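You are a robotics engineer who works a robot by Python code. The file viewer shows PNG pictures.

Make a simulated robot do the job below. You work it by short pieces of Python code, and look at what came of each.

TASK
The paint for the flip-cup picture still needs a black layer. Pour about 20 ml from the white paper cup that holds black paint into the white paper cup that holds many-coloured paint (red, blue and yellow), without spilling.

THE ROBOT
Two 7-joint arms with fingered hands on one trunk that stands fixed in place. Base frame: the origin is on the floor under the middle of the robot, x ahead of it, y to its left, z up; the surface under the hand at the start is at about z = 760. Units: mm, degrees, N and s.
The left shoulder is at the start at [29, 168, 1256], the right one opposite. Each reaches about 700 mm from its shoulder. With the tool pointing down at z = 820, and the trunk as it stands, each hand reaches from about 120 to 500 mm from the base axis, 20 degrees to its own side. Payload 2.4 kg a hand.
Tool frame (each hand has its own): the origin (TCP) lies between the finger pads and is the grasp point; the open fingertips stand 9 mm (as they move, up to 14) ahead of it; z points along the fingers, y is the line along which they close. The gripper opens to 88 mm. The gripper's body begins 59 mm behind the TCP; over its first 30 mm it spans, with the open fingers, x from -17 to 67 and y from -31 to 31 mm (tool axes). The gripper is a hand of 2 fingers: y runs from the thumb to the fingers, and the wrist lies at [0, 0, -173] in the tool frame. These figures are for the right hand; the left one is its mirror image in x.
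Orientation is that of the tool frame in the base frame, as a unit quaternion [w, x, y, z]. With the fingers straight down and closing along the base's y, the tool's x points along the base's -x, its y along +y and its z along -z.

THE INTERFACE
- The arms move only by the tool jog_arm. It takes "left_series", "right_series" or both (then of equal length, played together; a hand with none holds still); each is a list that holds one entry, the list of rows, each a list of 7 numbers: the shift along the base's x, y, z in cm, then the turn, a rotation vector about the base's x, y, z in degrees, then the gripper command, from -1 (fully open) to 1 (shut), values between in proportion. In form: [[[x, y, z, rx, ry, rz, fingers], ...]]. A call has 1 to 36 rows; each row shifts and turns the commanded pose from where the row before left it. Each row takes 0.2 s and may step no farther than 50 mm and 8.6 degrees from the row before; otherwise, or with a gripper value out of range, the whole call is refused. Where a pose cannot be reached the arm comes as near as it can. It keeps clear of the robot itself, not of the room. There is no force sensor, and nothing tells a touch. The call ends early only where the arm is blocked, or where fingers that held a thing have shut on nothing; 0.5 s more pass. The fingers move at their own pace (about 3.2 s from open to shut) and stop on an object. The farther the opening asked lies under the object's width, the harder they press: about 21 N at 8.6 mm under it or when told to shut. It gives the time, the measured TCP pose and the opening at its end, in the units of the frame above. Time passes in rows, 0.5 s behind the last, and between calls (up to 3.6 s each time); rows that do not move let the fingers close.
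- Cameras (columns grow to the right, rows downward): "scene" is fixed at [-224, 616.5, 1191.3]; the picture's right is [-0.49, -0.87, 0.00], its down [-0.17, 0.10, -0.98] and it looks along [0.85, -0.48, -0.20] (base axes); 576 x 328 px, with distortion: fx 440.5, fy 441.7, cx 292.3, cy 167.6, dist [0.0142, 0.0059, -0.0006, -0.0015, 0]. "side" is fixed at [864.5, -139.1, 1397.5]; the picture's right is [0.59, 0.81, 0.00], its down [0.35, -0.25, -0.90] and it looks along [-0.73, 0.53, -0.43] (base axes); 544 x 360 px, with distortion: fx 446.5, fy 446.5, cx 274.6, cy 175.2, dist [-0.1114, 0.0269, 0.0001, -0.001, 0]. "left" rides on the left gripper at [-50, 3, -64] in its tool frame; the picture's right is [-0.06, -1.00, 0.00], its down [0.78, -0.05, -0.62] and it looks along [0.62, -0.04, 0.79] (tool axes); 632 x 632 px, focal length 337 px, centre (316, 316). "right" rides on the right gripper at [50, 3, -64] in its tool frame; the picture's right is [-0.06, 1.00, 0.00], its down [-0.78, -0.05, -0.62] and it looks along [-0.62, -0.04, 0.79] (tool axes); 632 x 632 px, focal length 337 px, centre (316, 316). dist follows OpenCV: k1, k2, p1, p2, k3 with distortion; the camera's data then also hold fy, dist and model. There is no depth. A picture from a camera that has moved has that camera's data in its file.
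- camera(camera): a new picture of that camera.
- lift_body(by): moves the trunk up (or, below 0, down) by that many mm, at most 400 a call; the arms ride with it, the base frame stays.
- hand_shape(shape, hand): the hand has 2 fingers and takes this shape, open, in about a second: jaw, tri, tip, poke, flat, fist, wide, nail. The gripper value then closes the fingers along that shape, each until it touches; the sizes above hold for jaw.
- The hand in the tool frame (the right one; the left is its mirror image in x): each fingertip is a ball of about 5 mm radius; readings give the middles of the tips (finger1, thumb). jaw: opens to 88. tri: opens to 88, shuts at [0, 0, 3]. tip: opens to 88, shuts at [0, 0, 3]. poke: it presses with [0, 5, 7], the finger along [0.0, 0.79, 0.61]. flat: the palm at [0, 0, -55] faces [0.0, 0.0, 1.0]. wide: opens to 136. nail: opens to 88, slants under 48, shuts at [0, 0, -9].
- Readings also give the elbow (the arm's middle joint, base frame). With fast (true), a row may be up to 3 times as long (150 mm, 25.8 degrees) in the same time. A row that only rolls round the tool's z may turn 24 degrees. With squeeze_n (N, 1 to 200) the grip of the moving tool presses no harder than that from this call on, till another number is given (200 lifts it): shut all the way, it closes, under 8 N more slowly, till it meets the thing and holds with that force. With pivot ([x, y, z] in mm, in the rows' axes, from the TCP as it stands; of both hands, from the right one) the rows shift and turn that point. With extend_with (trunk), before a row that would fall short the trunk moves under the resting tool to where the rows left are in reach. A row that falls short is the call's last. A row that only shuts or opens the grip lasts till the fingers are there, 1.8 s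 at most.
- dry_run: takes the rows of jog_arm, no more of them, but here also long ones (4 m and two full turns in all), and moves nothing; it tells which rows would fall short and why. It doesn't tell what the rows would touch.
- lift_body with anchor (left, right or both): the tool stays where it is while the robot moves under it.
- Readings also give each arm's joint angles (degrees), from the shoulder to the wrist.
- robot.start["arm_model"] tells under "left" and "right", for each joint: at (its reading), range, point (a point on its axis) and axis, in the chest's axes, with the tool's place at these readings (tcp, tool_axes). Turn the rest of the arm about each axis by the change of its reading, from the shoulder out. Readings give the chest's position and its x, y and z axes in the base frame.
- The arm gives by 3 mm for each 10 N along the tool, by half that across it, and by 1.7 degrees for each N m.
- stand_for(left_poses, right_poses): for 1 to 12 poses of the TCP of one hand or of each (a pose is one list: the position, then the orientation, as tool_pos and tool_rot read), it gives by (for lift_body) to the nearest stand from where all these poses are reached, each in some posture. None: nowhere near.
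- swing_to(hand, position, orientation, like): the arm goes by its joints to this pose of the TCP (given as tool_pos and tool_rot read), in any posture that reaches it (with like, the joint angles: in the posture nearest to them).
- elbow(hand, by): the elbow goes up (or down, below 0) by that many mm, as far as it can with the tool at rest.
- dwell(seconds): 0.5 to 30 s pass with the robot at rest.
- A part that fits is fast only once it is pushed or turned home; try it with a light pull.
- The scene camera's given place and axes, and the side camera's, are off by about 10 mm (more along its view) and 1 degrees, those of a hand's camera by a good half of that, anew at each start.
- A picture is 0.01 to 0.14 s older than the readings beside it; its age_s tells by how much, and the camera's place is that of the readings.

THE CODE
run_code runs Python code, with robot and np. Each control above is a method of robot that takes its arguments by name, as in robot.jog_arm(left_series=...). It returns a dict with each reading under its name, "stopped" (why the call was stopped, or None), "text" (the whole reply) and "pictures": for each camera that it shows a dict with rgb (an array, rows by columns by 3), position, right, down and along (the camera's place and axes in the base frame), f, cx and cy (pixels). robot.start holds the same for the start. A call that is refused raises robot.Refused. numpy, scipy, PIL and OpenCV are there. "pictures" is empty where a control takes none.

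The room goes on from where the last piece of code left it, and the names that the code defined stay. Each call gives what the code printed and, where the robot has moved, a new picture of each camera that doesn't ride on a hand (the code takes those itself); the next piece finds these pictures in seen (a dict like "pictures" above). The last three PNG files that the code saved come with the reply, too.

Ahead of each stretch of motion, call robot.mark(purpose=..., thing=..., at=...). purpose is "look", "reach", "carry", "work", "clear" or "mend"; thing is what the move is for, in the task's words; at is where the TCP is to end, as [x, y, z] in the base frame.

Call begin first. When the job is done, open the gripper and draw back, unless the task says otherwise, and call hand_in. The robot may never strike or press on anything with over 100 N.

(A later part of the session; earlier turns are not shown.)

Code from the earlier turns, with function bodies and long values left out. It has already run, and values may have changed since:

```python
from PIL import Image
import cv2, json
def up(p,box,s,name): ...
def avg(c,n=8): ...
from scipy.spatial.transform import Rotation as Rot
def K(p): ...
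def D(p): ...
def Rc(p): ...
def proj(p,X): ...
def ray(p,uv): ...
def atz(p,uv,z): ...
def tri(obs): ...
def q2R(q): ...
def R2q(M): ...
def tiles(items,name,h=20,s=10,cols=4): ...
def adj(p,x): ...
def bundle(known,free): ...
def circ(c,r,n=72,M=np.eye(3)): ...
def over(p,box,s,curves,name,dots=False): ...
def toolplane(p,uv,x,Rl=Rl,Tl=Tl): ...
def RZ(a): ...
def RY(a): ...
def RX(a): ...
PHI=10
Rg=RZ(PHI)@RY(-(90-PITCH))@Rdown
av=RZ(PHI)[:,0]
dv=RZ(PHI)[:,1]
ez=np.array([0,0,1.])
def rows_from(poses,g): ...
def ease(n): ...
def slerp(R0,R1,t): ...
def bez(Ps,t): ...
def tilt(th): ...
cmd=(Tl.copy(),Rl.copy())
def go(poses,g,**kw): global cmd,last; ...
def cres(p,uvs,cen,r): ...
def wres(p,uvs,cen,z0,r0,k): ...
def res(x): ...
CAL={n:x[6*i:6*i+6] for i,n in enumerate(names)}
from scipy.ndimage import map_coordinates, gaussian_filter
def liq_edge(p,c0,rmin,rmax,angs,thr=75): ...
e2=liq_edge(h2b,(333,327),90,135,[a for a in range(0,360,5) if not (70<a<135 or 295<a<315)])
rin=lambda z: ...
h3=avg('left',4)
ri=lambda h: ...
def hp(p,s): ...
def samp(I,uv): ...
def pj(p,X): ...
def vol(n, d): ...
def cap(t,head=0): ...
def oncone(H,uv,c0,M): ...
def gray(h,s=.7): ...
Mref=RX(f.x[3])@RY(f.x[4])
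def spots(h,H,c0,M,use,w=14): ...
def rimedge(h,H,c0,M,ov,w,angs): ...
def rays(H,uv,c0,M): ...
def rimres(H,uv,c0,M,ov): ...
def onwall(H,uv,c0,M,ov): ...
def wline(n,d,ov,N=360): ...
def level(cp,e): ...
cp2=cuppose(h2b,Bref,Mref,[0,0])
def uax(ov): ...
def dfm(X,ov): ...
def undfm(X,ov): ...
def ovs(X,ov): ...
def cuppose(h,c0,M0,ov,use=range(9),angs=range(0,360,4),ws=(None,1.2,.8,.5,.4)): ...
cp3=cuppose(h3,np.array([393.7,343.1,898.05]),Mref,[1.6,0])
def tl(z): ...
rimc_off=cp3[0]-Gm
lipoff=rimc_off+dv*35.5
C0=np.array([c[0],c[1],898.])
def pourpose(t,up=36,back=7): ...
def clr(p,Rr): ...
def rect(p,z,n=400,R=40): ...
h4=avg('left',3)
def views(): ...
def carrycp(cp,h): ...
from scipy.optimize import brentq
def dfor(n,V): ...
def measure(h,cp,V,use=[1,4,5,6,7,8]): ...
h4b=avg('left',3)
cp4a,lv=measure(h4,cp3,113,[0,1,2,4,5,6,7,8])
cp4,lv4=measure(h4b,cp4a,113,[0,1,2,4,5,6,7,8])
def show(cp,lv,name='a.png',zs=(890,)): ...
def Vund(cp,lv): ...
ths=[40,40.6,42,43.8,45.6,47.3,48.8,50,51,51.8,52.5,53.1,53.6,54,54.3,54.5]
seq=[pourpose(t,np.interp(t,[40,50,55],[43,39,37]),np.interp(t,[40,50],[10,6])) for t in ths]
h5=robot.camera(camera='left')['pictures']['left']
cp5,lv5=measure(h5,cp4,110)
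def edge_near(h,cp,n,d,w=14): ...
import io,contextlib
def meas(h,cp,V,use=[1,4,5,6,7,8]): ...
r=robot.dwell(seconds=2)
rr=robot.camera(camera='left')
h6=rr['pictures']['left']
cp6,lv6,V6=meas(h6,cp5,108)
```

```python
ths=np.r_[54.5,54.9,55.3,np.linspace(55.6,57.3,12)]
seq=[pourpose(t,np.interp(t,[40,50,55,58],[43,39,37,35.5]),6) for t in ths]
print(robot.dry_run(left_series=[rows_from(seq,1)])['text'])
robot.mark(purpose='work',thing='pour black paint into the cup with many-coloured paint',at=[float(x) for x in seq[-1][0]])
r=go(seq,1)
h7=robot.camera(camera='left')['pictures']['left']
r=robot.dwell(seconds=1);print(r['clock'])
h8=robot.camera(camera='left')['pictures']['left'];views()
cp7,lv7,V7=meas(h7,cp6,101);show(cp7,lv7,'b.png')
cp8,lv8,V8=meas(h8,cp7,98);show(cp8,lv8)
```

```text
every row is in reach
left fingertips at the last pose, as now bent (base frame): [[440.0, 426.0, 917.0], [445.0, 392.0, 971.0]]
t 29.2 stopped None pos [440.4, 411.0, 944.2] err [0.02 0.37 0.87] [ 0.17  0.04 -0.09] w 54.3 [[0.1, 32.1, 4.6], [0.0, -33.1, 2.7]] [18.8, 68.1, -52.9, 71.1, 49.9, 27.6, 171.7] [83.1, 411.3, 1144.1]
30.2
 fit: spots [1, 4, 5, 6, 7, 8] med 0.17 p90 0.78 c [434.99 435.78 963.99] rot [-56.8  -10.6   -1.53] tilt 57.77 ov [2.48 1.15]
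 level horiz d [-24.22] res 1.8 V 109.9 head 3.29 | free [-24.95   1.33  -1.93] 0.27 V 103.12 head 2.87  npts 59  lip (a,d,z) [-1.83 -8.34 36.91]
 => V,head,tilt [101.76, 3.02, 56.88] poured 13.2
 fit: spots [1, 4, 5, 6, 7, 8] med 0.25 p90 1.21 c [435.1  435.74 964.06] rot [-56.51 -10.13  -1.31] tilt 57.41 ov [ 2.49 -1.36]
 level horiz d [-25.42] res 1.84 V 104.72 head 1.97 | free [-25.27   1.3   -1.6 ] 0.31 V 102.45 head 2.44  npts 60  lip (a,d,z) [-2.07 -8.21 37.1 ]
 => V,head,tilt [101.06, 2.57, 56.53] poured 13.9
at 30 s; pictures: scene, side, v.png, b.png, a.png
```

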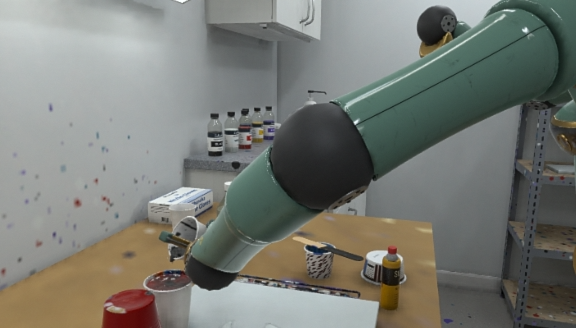

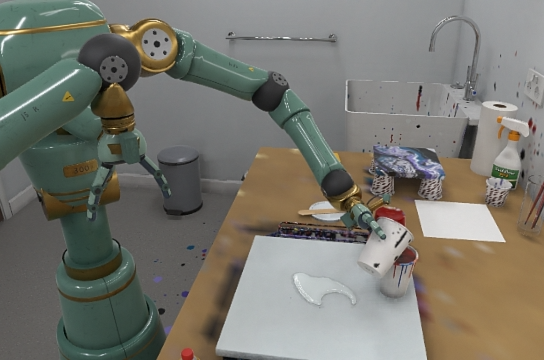

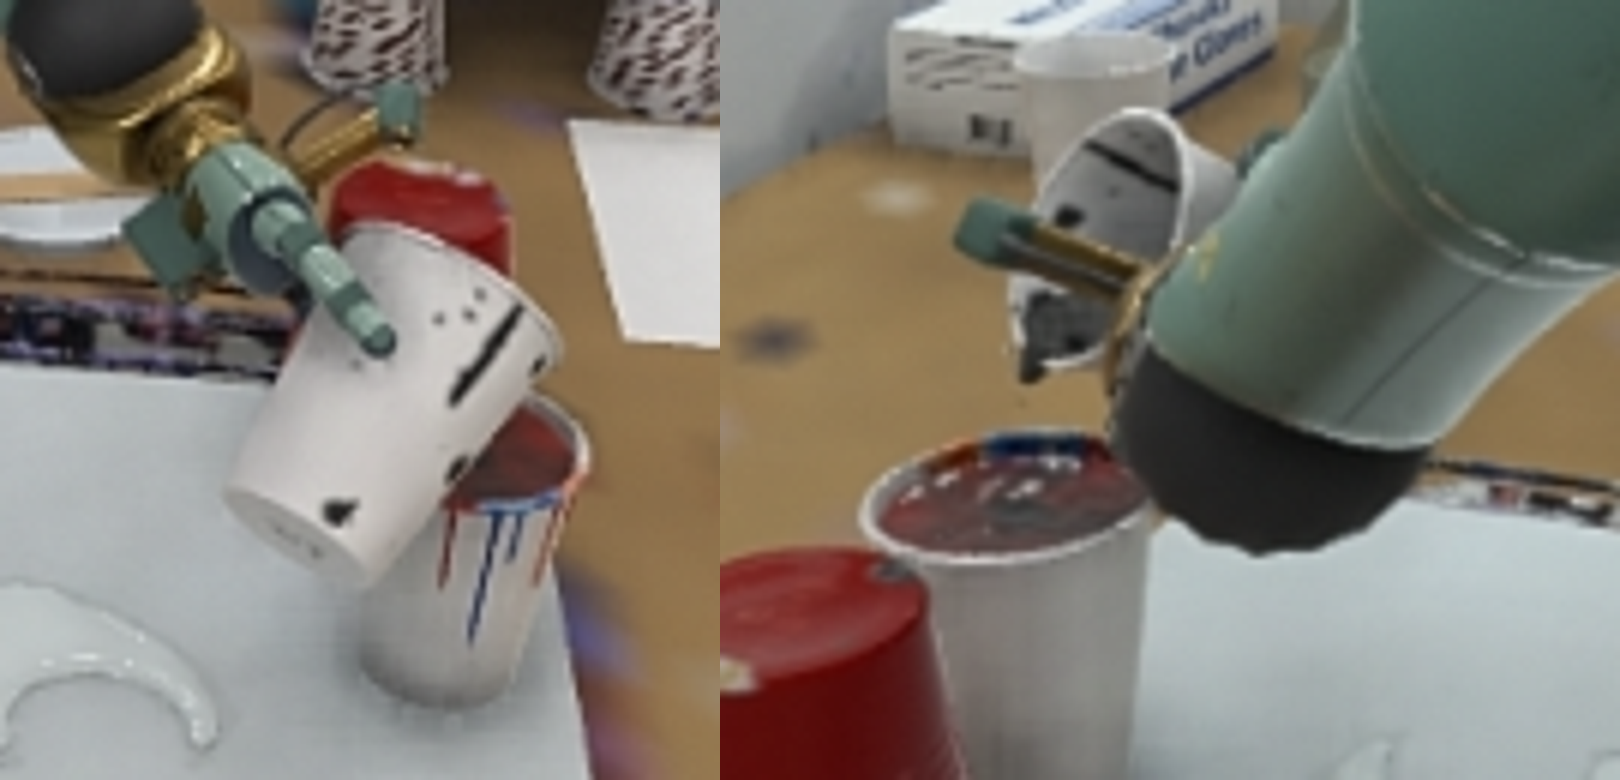

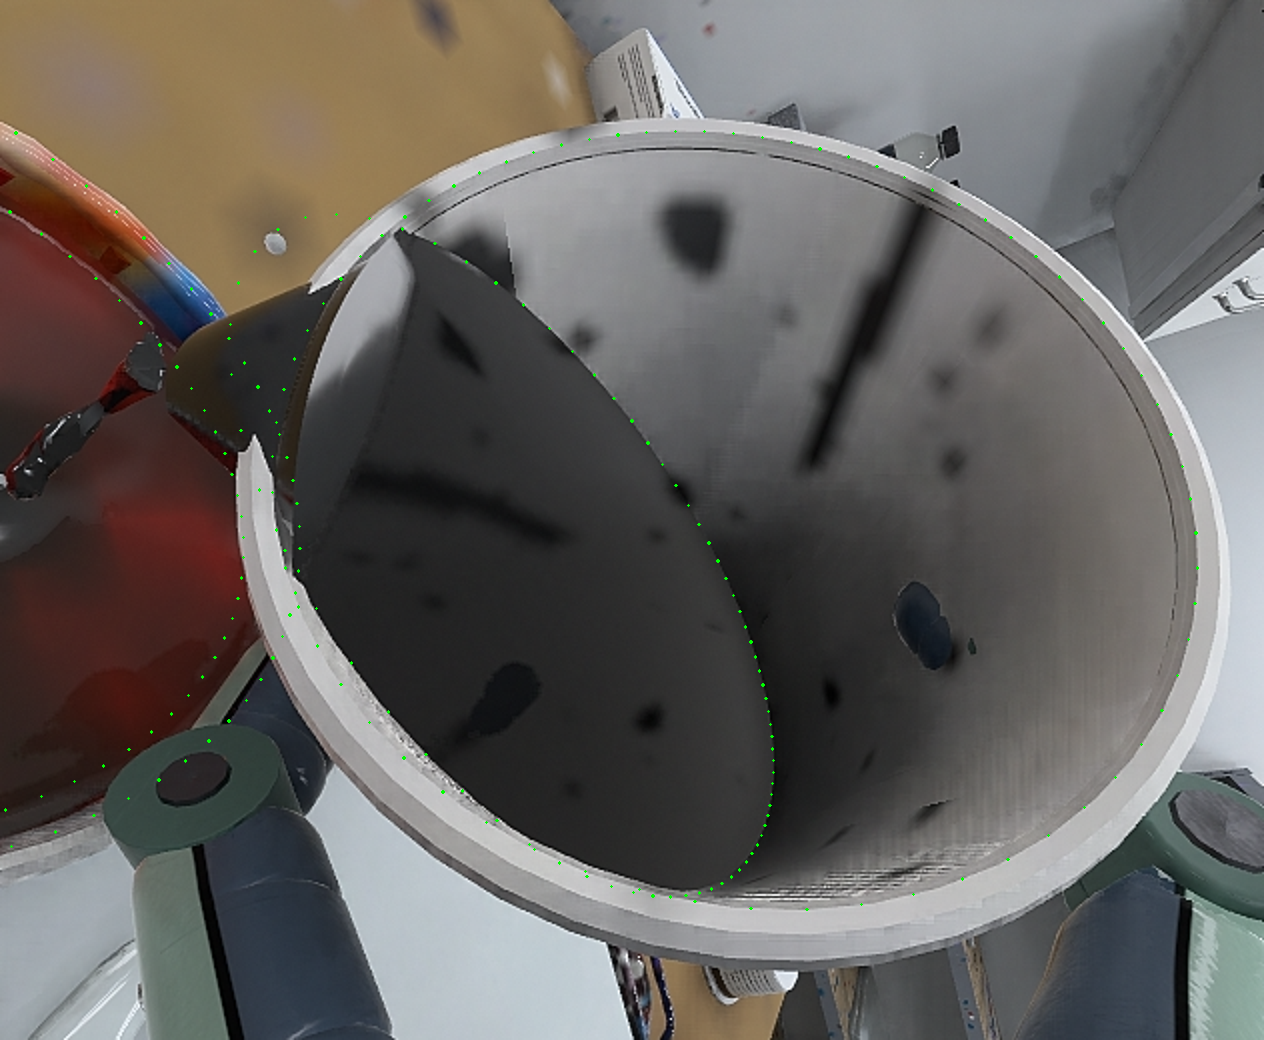

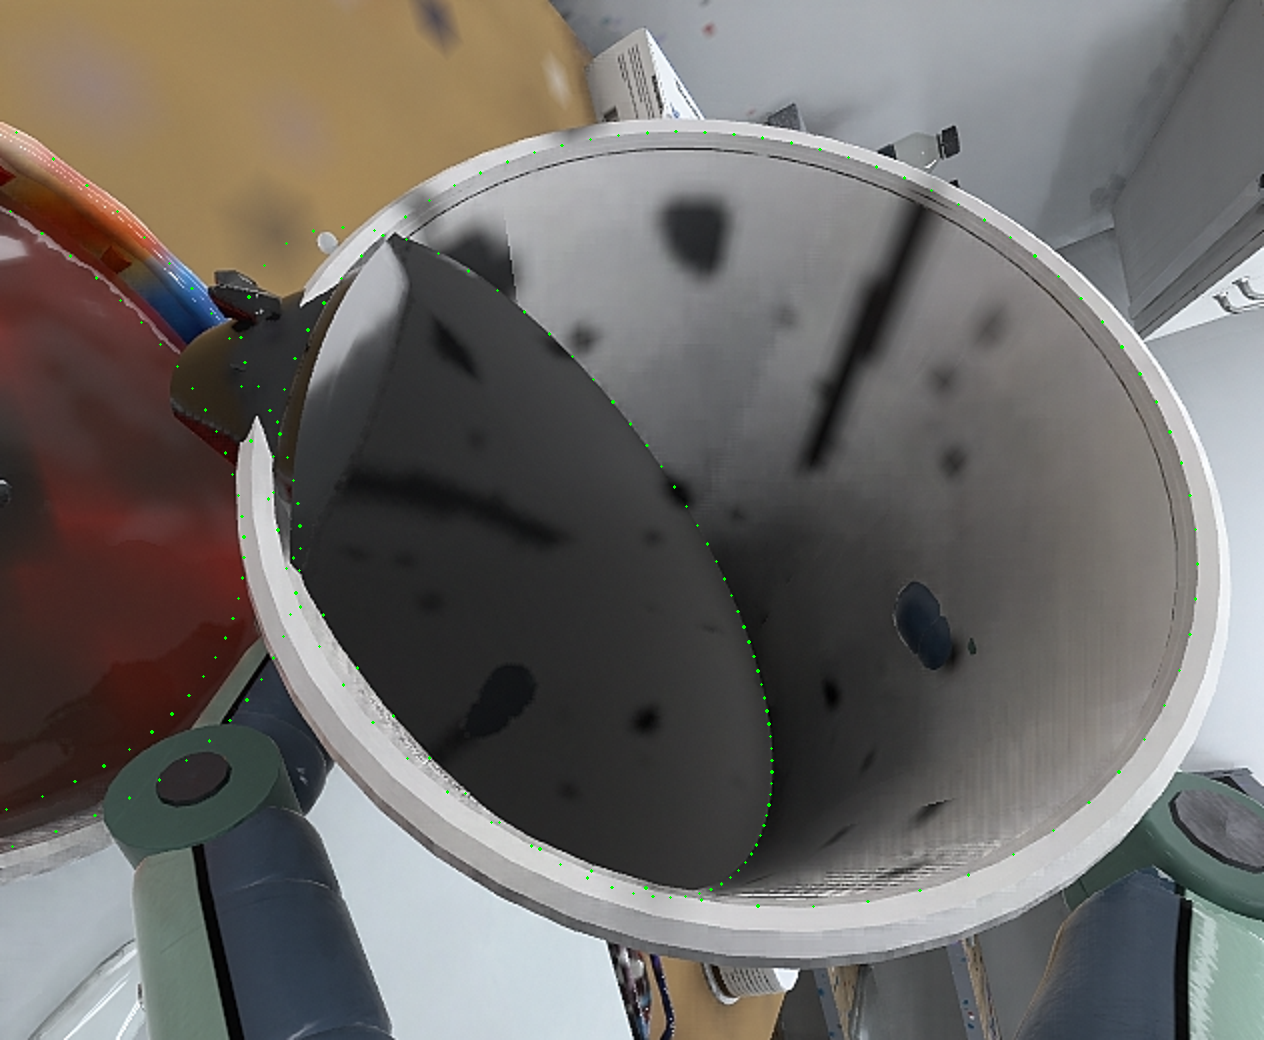

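```python
def fixed(h,cp,V):
    cpn=(*carrycp(cp,h),adj(h,CAL['left']));s=io.StringIO()
    with contextlib.redirect_stdout(s):
        n=cpn[1].T@RX(1.7)@RY(-1.2)@ez;e=edge_near(h,cpn,n,dfor(n,V),10);lv=level(cpn,e);e=edge_near(h,cpn,lv[2],lv[3],4);lv=level(cpn,e)
    print(s.getvalue().splitlines()[-1].split('|')[1],len(e),[float(x) for x in Vund(cpn,lv)],'cup tilt',np.degrees(np.arccos(cpn[1][2,2])).round(2));return cpn,lv
for h,V in [(h4b,115),(h5,113),(h6,110),(h7,102),(h8,100)]: fixed(h,cp6,V)
def unwrap(h,a0=-50,a1=10):
    H=adj(h,CAL['left']);t=np.radians(PHI+np.linspace(a1,a0,720));z=np.linspace(900,884,320);T,Z=np.meshgrid(t,z);Rr=ri(Z-898)
    W=np.c_[(C0[0]+Rr*np.cos(T)).ravel(),(C0[1]+Rr*np.sin(T)).ravel(),Z.ravel()];uv=pj(H,W).reshape(320,720,2).astype(np.float32)-.5
    im=cv2.remap(h['rgb'],uv[...,0],uv[...,1],cv2.INTER_CUBIC);im=(255*(im/255)**.6).astype(np.uint8)
    for k in range(0,16,2): cv2.line(im,(330,k*20),(345,k*20),(0,255,0),1);cv2.putText(im,str(900-k),(680,k*20+4),0,.45,(0,255,0))
    return im
Image.fromarray(np.vstack([np.hstack([unwrap(h4b),unwrap(h5)]),np.hstack([unwrap(h6),unwrap(h7)]),np.hstack([unwrap(h8),unwrap(h8)])])).save('a.png')
```

```text
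free [-31.     0.93  -1.11] 0.23 V 115.6 head -9.75 120 [115.11, -10.04, 38.7] cup tilt 39.98
 free [-24.27   1.79  -1.08] 0.19 V 114.82 head 2.7 87 [113.79, 2.84, 53.99] cup tilt 54.34
 free [-25.05   1.84  -1.21] 0.25 V 110.78 head 1.93 80 [109.65, 2.03, 54.02] cup tilt 54.34
 free [-24.9    1.29  -1.57] 0.38 V 104.64 head 2.81 56 [103.37, 2.96, 56.47] cup tilt 57.33
 free [-25.33   1.29  -1.68] 0.28 V 102.45 head 2.37 58 [101.09, 2.5, 56.45] cup tilt 57.32
at 30 s; pictures: a.png
```

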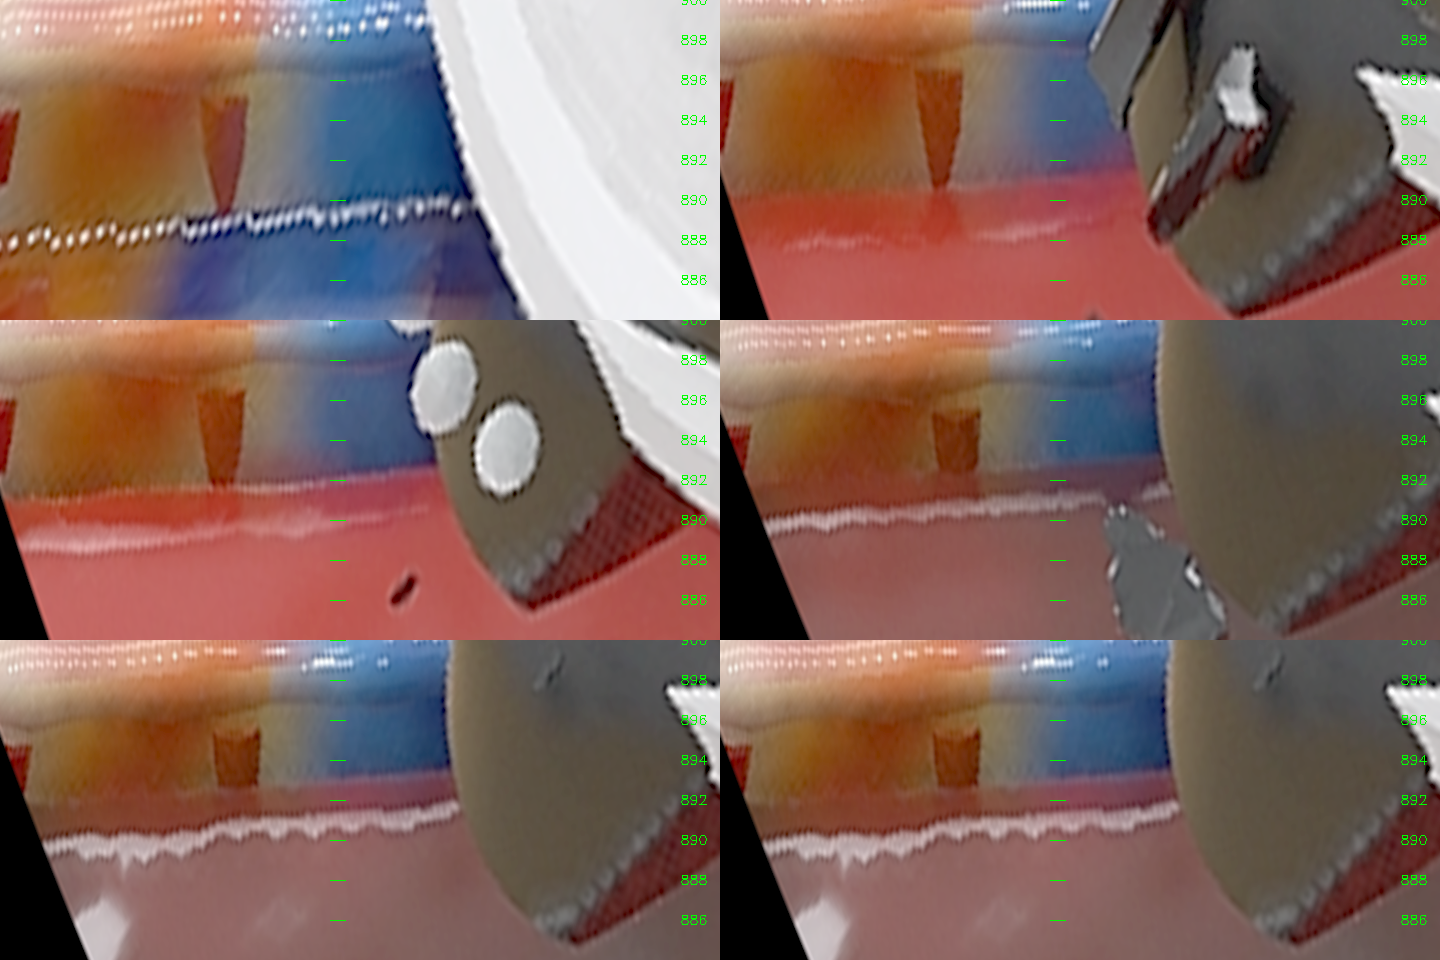

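```python
am=robot.start['arm_model']['left'];CH=np.array(last['chest axes']).T;CP=np.array(last['chest position'])
def fk(q):
    p=np.array(am['tcp']);Rr=np.array(am['tool_axes']).T
    for i in range(6,-1,-1):
        Q=Rot.from_rotvec(np.array(am['axis'][i])*np.radians(q[i]-am['at'][i])).as_matrix();p=Q@(p-am['point'][i])+am['point'][i];Rr=Q@Rr
    return CP+CH@p,CH@Rr
q=np.array(last['left_joint angles']);p_,R_=fk(q);print(p_,last['left_tool_pos'])
J=np.array([np.r_[fk(q+np.eye(7)[i]*.01)[0]-p_,np.degrees(Rot.from_matrix(fk(q+np.eye(7)[i]*.01)[1]@R_.T).as_rotvec())]/.01 for i in range(7)]).T
dx=np.r_[pourpose(58.5,35.85,6)[0]-cmd[0],-1.2*av]
print('free',np.linalg.pinv(J)@dx)
for yaw in [-2,-1,0,1,2]: print(yaw,np.linalg.solve(J[:,:6],dx+np.r_[0,0,0,0,0,yaw]),np.linalg.pinv(J)@(dx+np.r_[0,0,0,0,0,yaw]))
print([l for l in last['text'].splitlines() if 'allow' in l])
```

```text
[435.74 408.91 945.55] [440.4, 411.0, 944.2]
free [ 0.29  0.02 -0.45 -0.32 -0.23  0.78  1.48]
-2 [ 11.53   2.69 -17.76  -2.14   6.76   6.19] [ 2.84  0.24 -3.68 -2.14 -4.43  2.84  6.08]
-1 [  6.97   1.66 -10.82  -1.23   4.63   3.89] [ 1.56  0.13 -2.06 -1.23 -2.33  1.81  3.78]
0 [ 2.4   0.62 -3.87 -0.32  2.49  1.59] [ 0.29  0.02 -0.45 -0.32 -0.23  0.78  1.48]
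1 [-2.16 -0.42  3.07  0.59  0.36 -0.7 ] [-0.98 -0.09  1.16  0.59  1.87 -0.25 -0.82]
2 [-6.72 -1.46 10.02  1.51 -1.78 -3.  ] [-2.25 -0.2   2.78  1.51  3.97 -1.28 -3.13]
["left joints allow a turn about the tool's z of: [360.0, 0.0]"]
at 30 s; pictures: none, as the robot has not moved
```

```python
def pp(t,up,back,yaw=0):
    Q=RZ(yaw)@tilt(t);return C0+ez*up-dv*back-Q@lipoff,Q@Rg
seq=[cmd]+[pp(57.3+1.1*s,35.85,6,.8*s) for s in np.linspace(0,1,7)[1:]]
seq+= [seq[-1]]*4
robot.mark(purpose='work',thing='pour black paint into the cup with many-coloured paint',at=[float(x) for x in seq[-1][0]])
r=go(seq,1)
h9=robot.camera(camera='left')['pictures']['left'];views()
cp9,lv9=fixed(h9,cp6,96);show(cp9,lv9,zs=())
Image.fromarray(np.hstack([unwrap(h8),unwrap(h9)])).save('b.png')
```

```text
t 32.5 stopped None pos [440.4, 410.6, 944.7] err [-0.58 -0.31  0.48] [ 0.15 -0.16 -0.01] w 54.3 [[0.1, 32.1, 4.6], [0.0, -33.1, 2.7]] [17.7, 67.8, -51.6, 71.5, 51.8, 27.6, 170.5] [77.0, 409.4, 1143.8]
 free [-25.58   1.75  -2.21] 0.35 V 97.39 head 2.5 50 [95.77, 2.63, 57.74] cup tilt 58.24
at 33 s; pictures: scene, side, v.png, a.png, b.png
```

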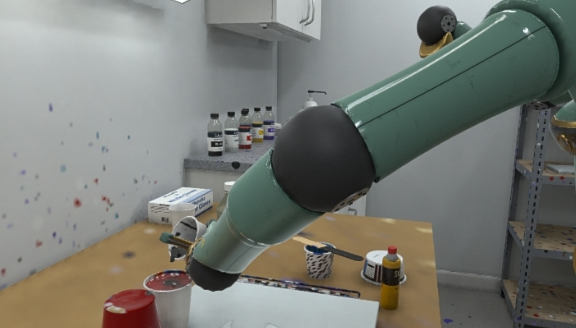

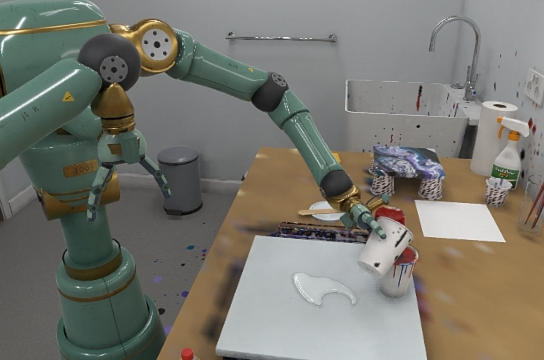

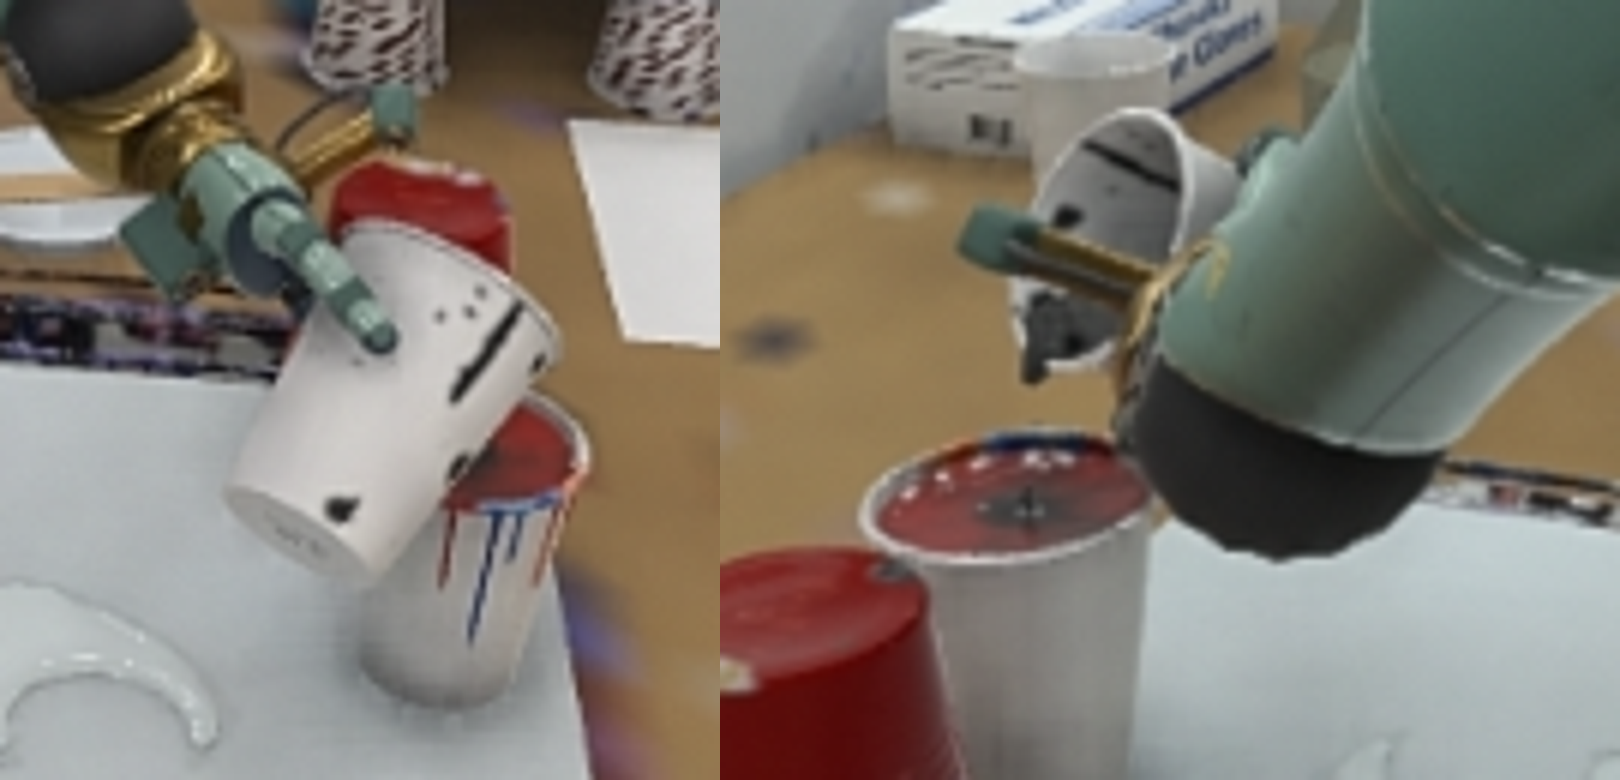

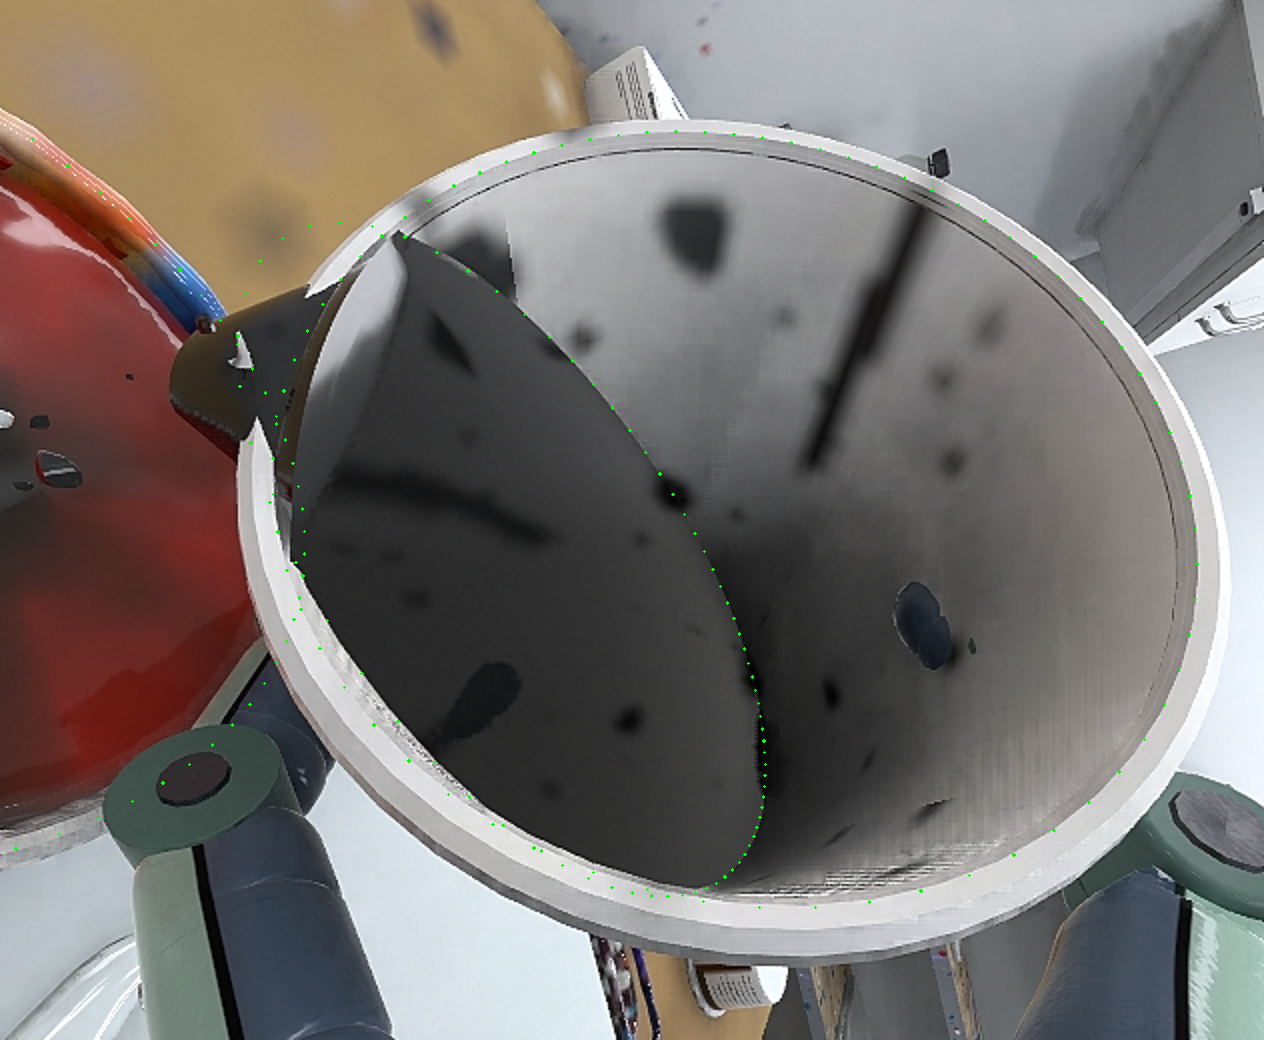

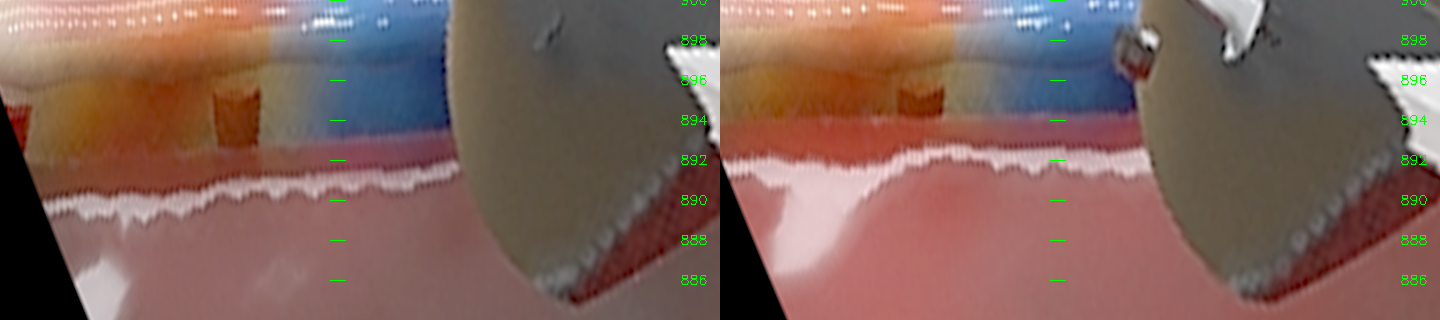

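```python
seq=[cmd]+[pp(58.4-18.4*s,35.85+7.15*s,6+4*s,.8*(1-s)) for s in [.08,.22,.4,.58,.74,.87,.96,1]]
robot.mark(purpose='work',thing='end the pour of black paint',at=[float(x) for x in seq[-1][0]])
r=go(seq,1)
h10=avg('left',2);views()
cp10,lv10,V10=meas(h10,cp9,95,[0,1,2,3,4,5,6,7,8]);show(cp10,lv10,zs=())
fixed(h10,cp6,95)
Image.fromarray(np.hstack([unwrap(h4b),unwrap(h10)])).save('b.png')
```

```text
t 34.7 stopped None pos [440.7, 406.4, 937.4] err [-0.5   0.42  1.14] [ 0.02 -0.16  0.16] w 54.3 [[0.1, 32.1, 4.6], [0.0, -33.1, 2.7]] [9.9, 66.0, -38.3, 77.5, 57.2, 13.6, 143.7] [67.6, 409.2, 1137.5]
 fit: spots [0, 1, 2, 3, 4, 5, 6, 7, 8] med 0.21 p90 0.79 c [439.15 425.71 963.86] rot [-39.39  -7.53  -0.46] tilt 40.1 ov [ 2.35 -2.07]
 level horiz d [-34.8] res 2.09 V 101.87 head -13.76 | free [-34.96   2.22  -1.17] 0.21 V 97.71 head -13.07  npts 120  lip (a,d,z) [ -0.19 -10.91  43.62]
 => V,head,tilt [97.22, -13.47, 40.12] poured 17.8
 free [-34.98   2.12  -1.32] 0.33 V 97.76 head -13.2 116 [97.26, -13.62, 39.95] cup tilt 40.12
at 35 s; pictures: scene, side, v.png, a.png, b.png
```

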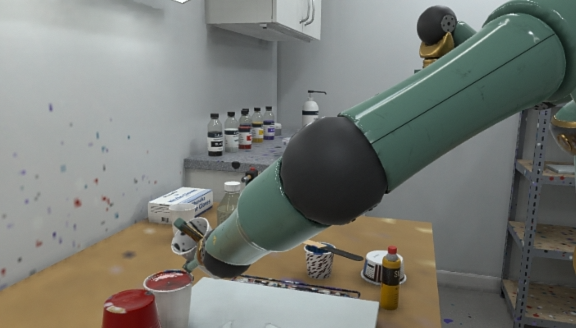

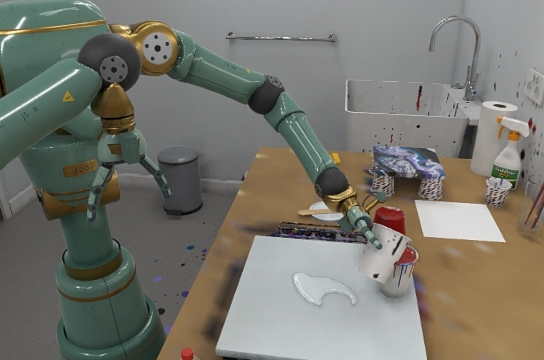

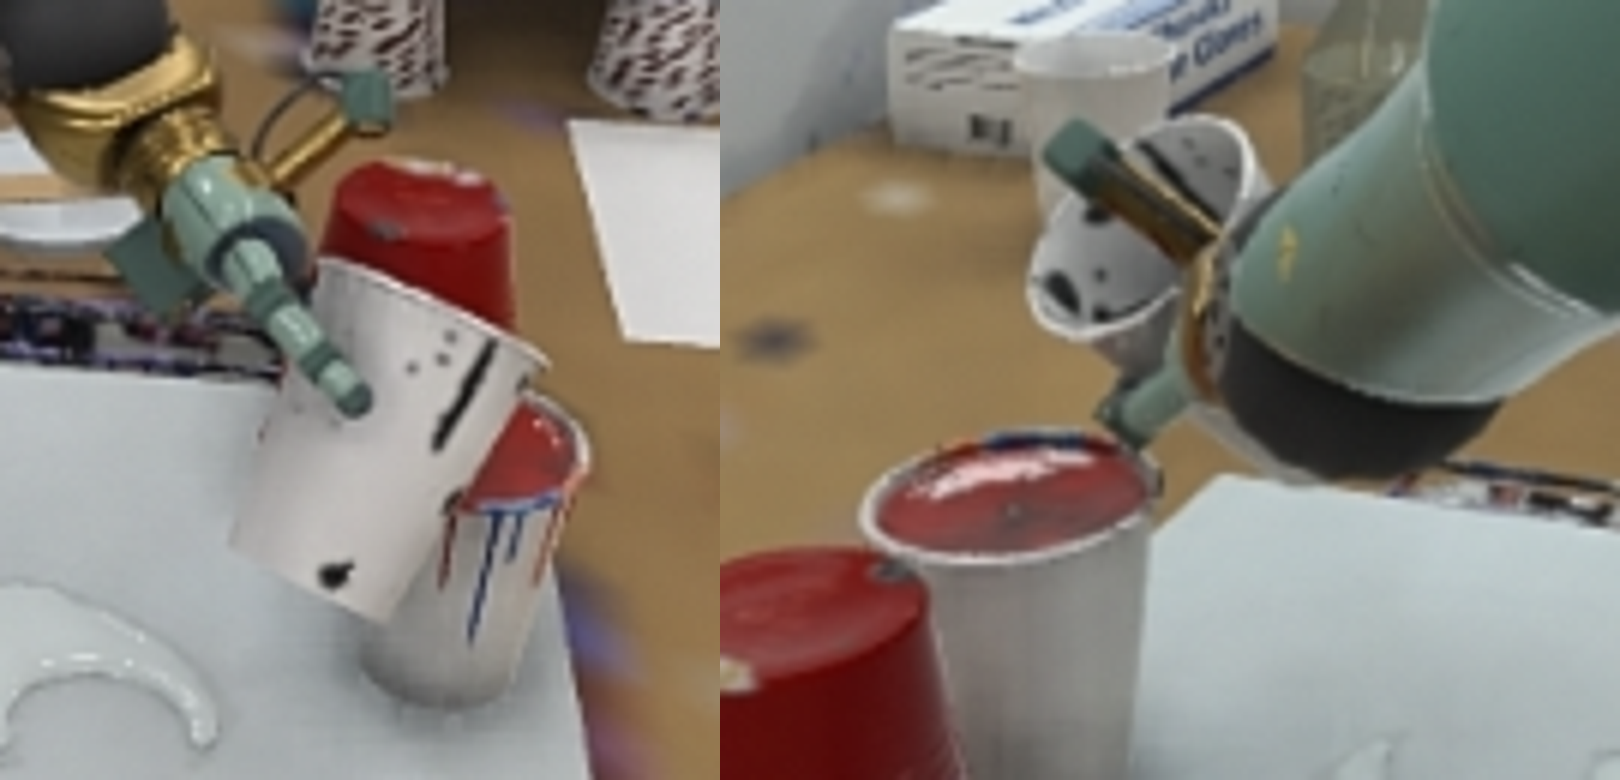

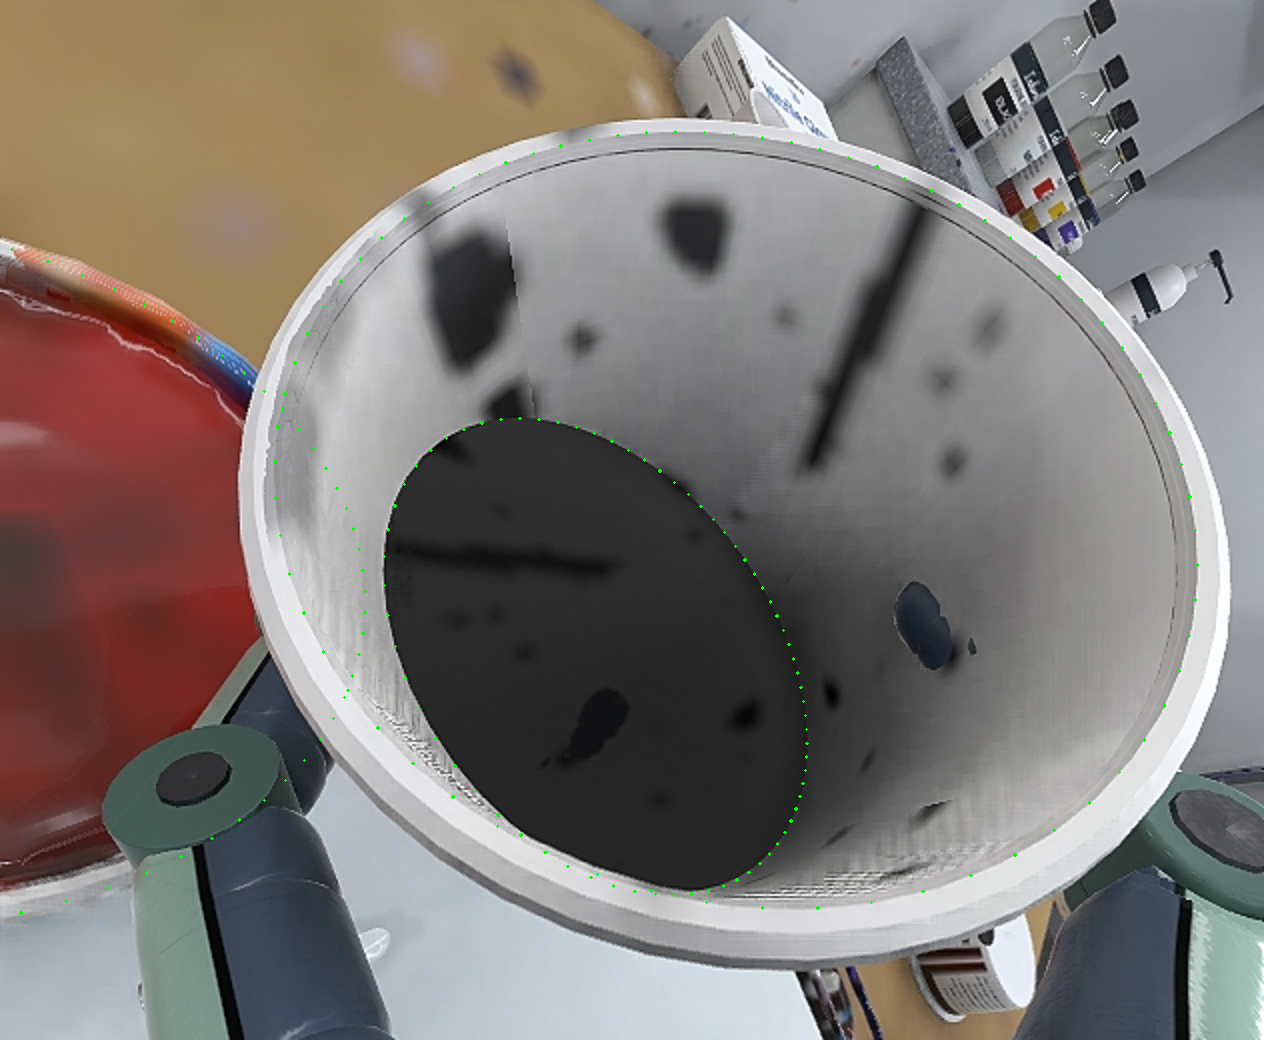

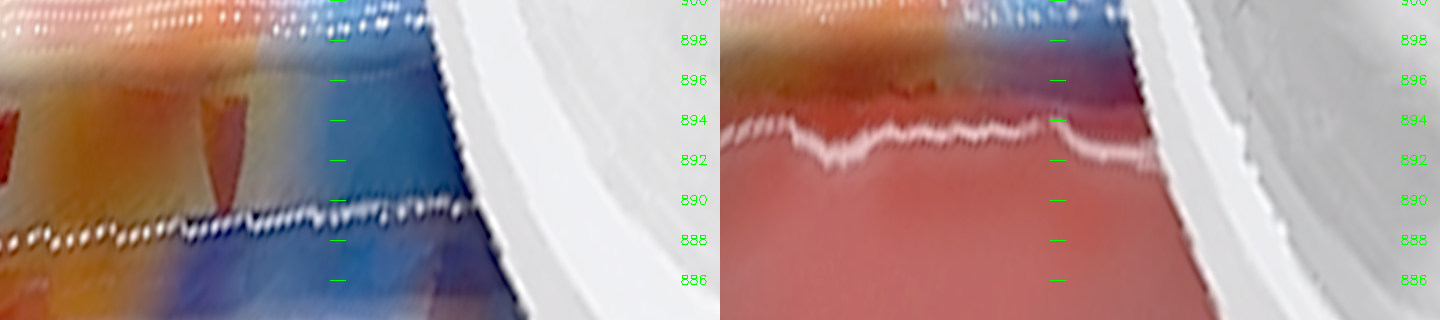

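```python
Rm=q2R(last['left_tool_rot']);off=Rg@Rm.T@(cp10[0]-np.array(last['left_tool_pos']));print(off,rimc_off,np.degrees(Rot.from_matrix(Rg@Rm.T@cp10[1]).as_rotvec()))
G2=np.array([393.95,345.8,898.05])-off-ez*1.3
E=cmd
back=[(bez([G2,G2+ez*55,E[0]-dv*30+ez*4,E[0]],t),tilt(40*np.clip((t-.15)/.85,0,1)**1.3)@Rg) for t in ease(22)[::-1]]
robot.mark(purpose='carry',thing='white paper cup that holds black paint, back to its place',at=[float(x) for x in G2])
r=go(back,1)
h11=avg('left',3)
cp11,lv11,V11=meas(h11,cp10,96,[0,1,2,3,4,5,6,7,8]);show(cp11,lv11,zs=())
meas(h3,cp3,115,[0,1,2,3,4,5,6,7,8])
up(avg('side',3),(270,210,430,330),7,'b.png')
```

```text
[ 2.32 -1.86 32.65] [ 1.64 -2.22 33.91] [-0.07 -0.15 -0.63]
t 40.0 stopped None pos [391.5, 346.8, 865.7] err [-0.13 -0.86  1.6 ] [-0.2  -0.1  -0.07] w 54.2 [[0.1, 32.1, 4.6], [0.0, -33.1, 2.7]] [-12.0, 24.3, 6.5, 90.3, 11.1, -14.3, 105.9] [-3.4, 282.7, 1012.7]
 fit: spots [0, 1, 2, 3, 4, 5, 6, 7, 8] med 0.17 p90 0.69 c [391.54 345.39 898.48] rot [-0.27 -0.87 -0.63] tilt 0.91 ov [ 2.52 -3.36]
 level horiz d [-46.06] res 1.97 V 96.98 head -45.51 | free [-46.84   0.41  -4.34] 1.18 V 94.52 head -44.67  npts 143  lip (a,d,z) [-94.08 -93.12  -0.1 ]
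 => V,head,tilt [94.52, -44.67, 3.54] poured 20.5
 fit: spots [0, 1, 2, 3, 4, 5, 6, 7, 8] med 0.19 p90 0.63 c [393.34 343.38 898.11] rot [-0.14 -0.29 -0.21] tilt 0.32 ov [ 1.64 -3.12]
 level horiz d [-39.87] res 1.82 V 115.07 head -39.68 | free [-40.49   0.32  -3.44] 0.72 V 113.05 head -38.55  npts 131  lip (a,d,z) [-89.88 -90.52  -0.1 ]
 => V,head,tilt [113.05, -38.55, 3.19] poured 2.0
at 42 s; pictures: scene, side, a.png, b.png
```

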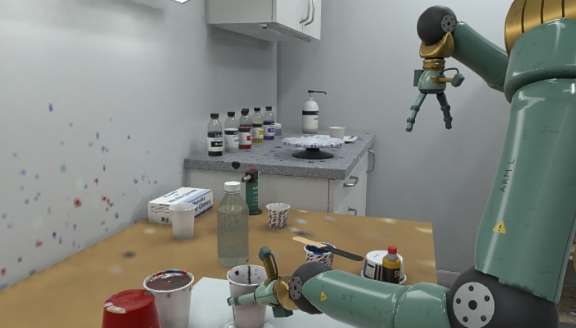

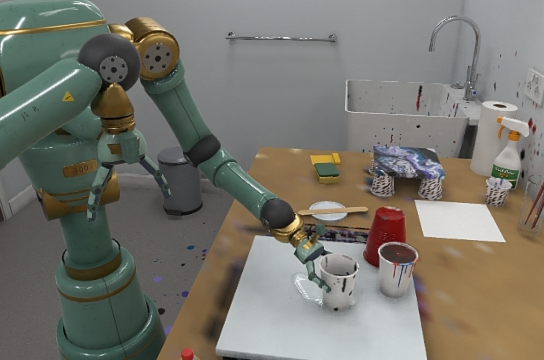

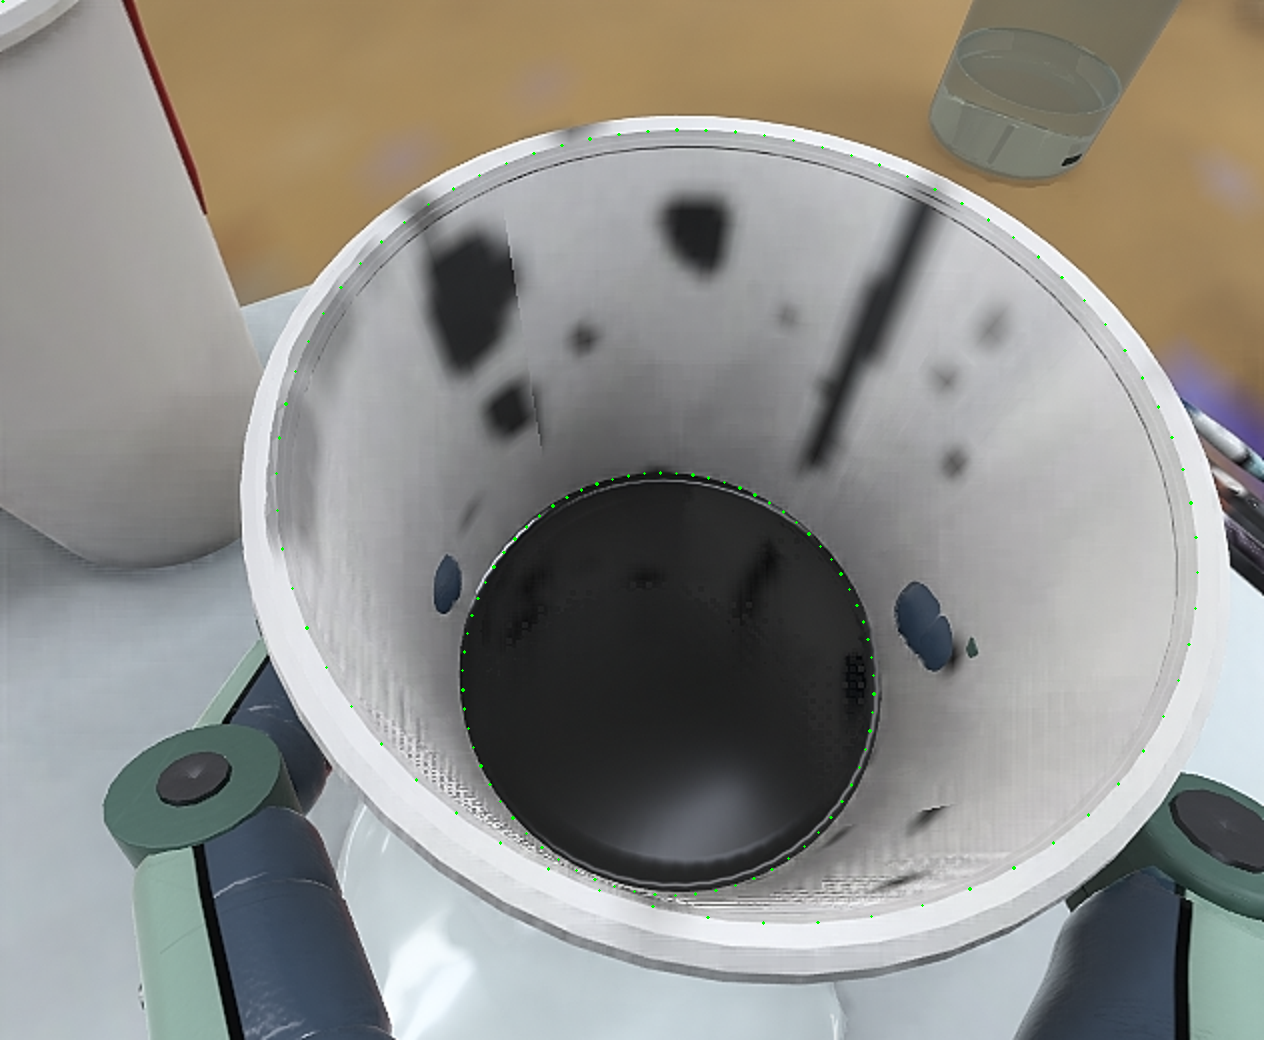

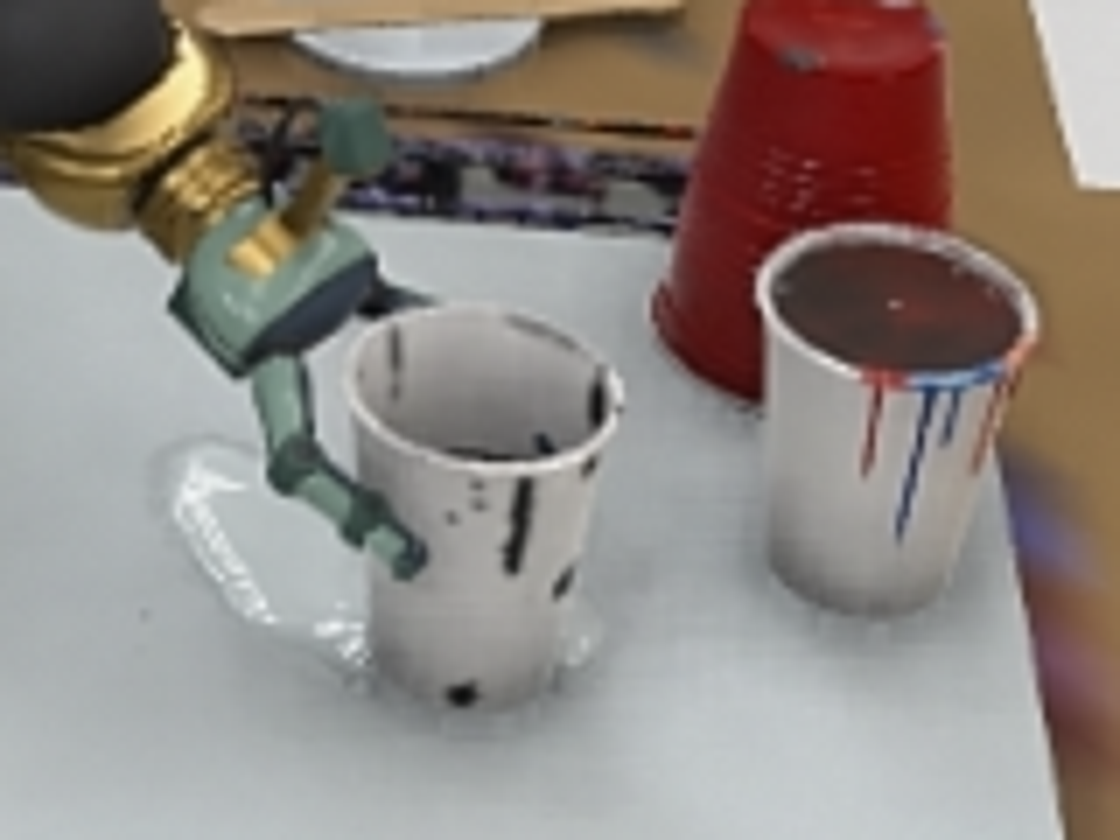

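```python
G3=G2-ez*1.5
OUT=G3-av*130+ez*110
robot.mark(purpose='clear',thing='white paper cup that holds black paint',at=[float(x) for x in OUT])
r=go([cmd,(G3,Rg),(G3,Rg),(G3,Rg)],[1,1,-1])
h12=avg('left',3)
cp12=cuppose(h12,np.array([392.5,345.4,898.05]),Mref,[0,0])
e12=liq_edge(h12,(335,340),85,130,[a for a in range(0,360,5) if not (70<a<135 or 295<a<315)]);lv=level(cp12,e12);level(cp2,e2);show(cp12,lv,zs=())
```

```text
t 43.2 stopped None pos [389.8, 346.9, 864.7] err [-1.83 -0.76  2.1 ] [-0.2  -0.1  -0.07] w 87.5 [[-0.4, 50.0, 4.4], [0.7, -49.5, 3.1]] [-12.0, 24.4, 6.4, 89.9, 11.2, -14.0, 105.9] [-3.4, 282.7, 1012.7]
 fit: spots [0, 1, 2, 3, 4, 5, 6, 7, 8] med 0.18 p90 0.54 c [392.82 345.31 898.26] rot [-0.2  -0.06 -0.61] tilt 0.21 ov [ 0.26 -0.72]
 level horiz d [-45.24] res 1.15 V 99.33 head -45.12 | free [-45.78  -0.01  -1.88] 0.72 V 97.72 head -44.67
 level horiz d [-39.04] res 1.12 V 117.61 head -39.0 | free [-39.68  -0.    -1.83] 0.43 V 115.6 head -38.57
at 43 s; pictures: scene, side, a.png
```

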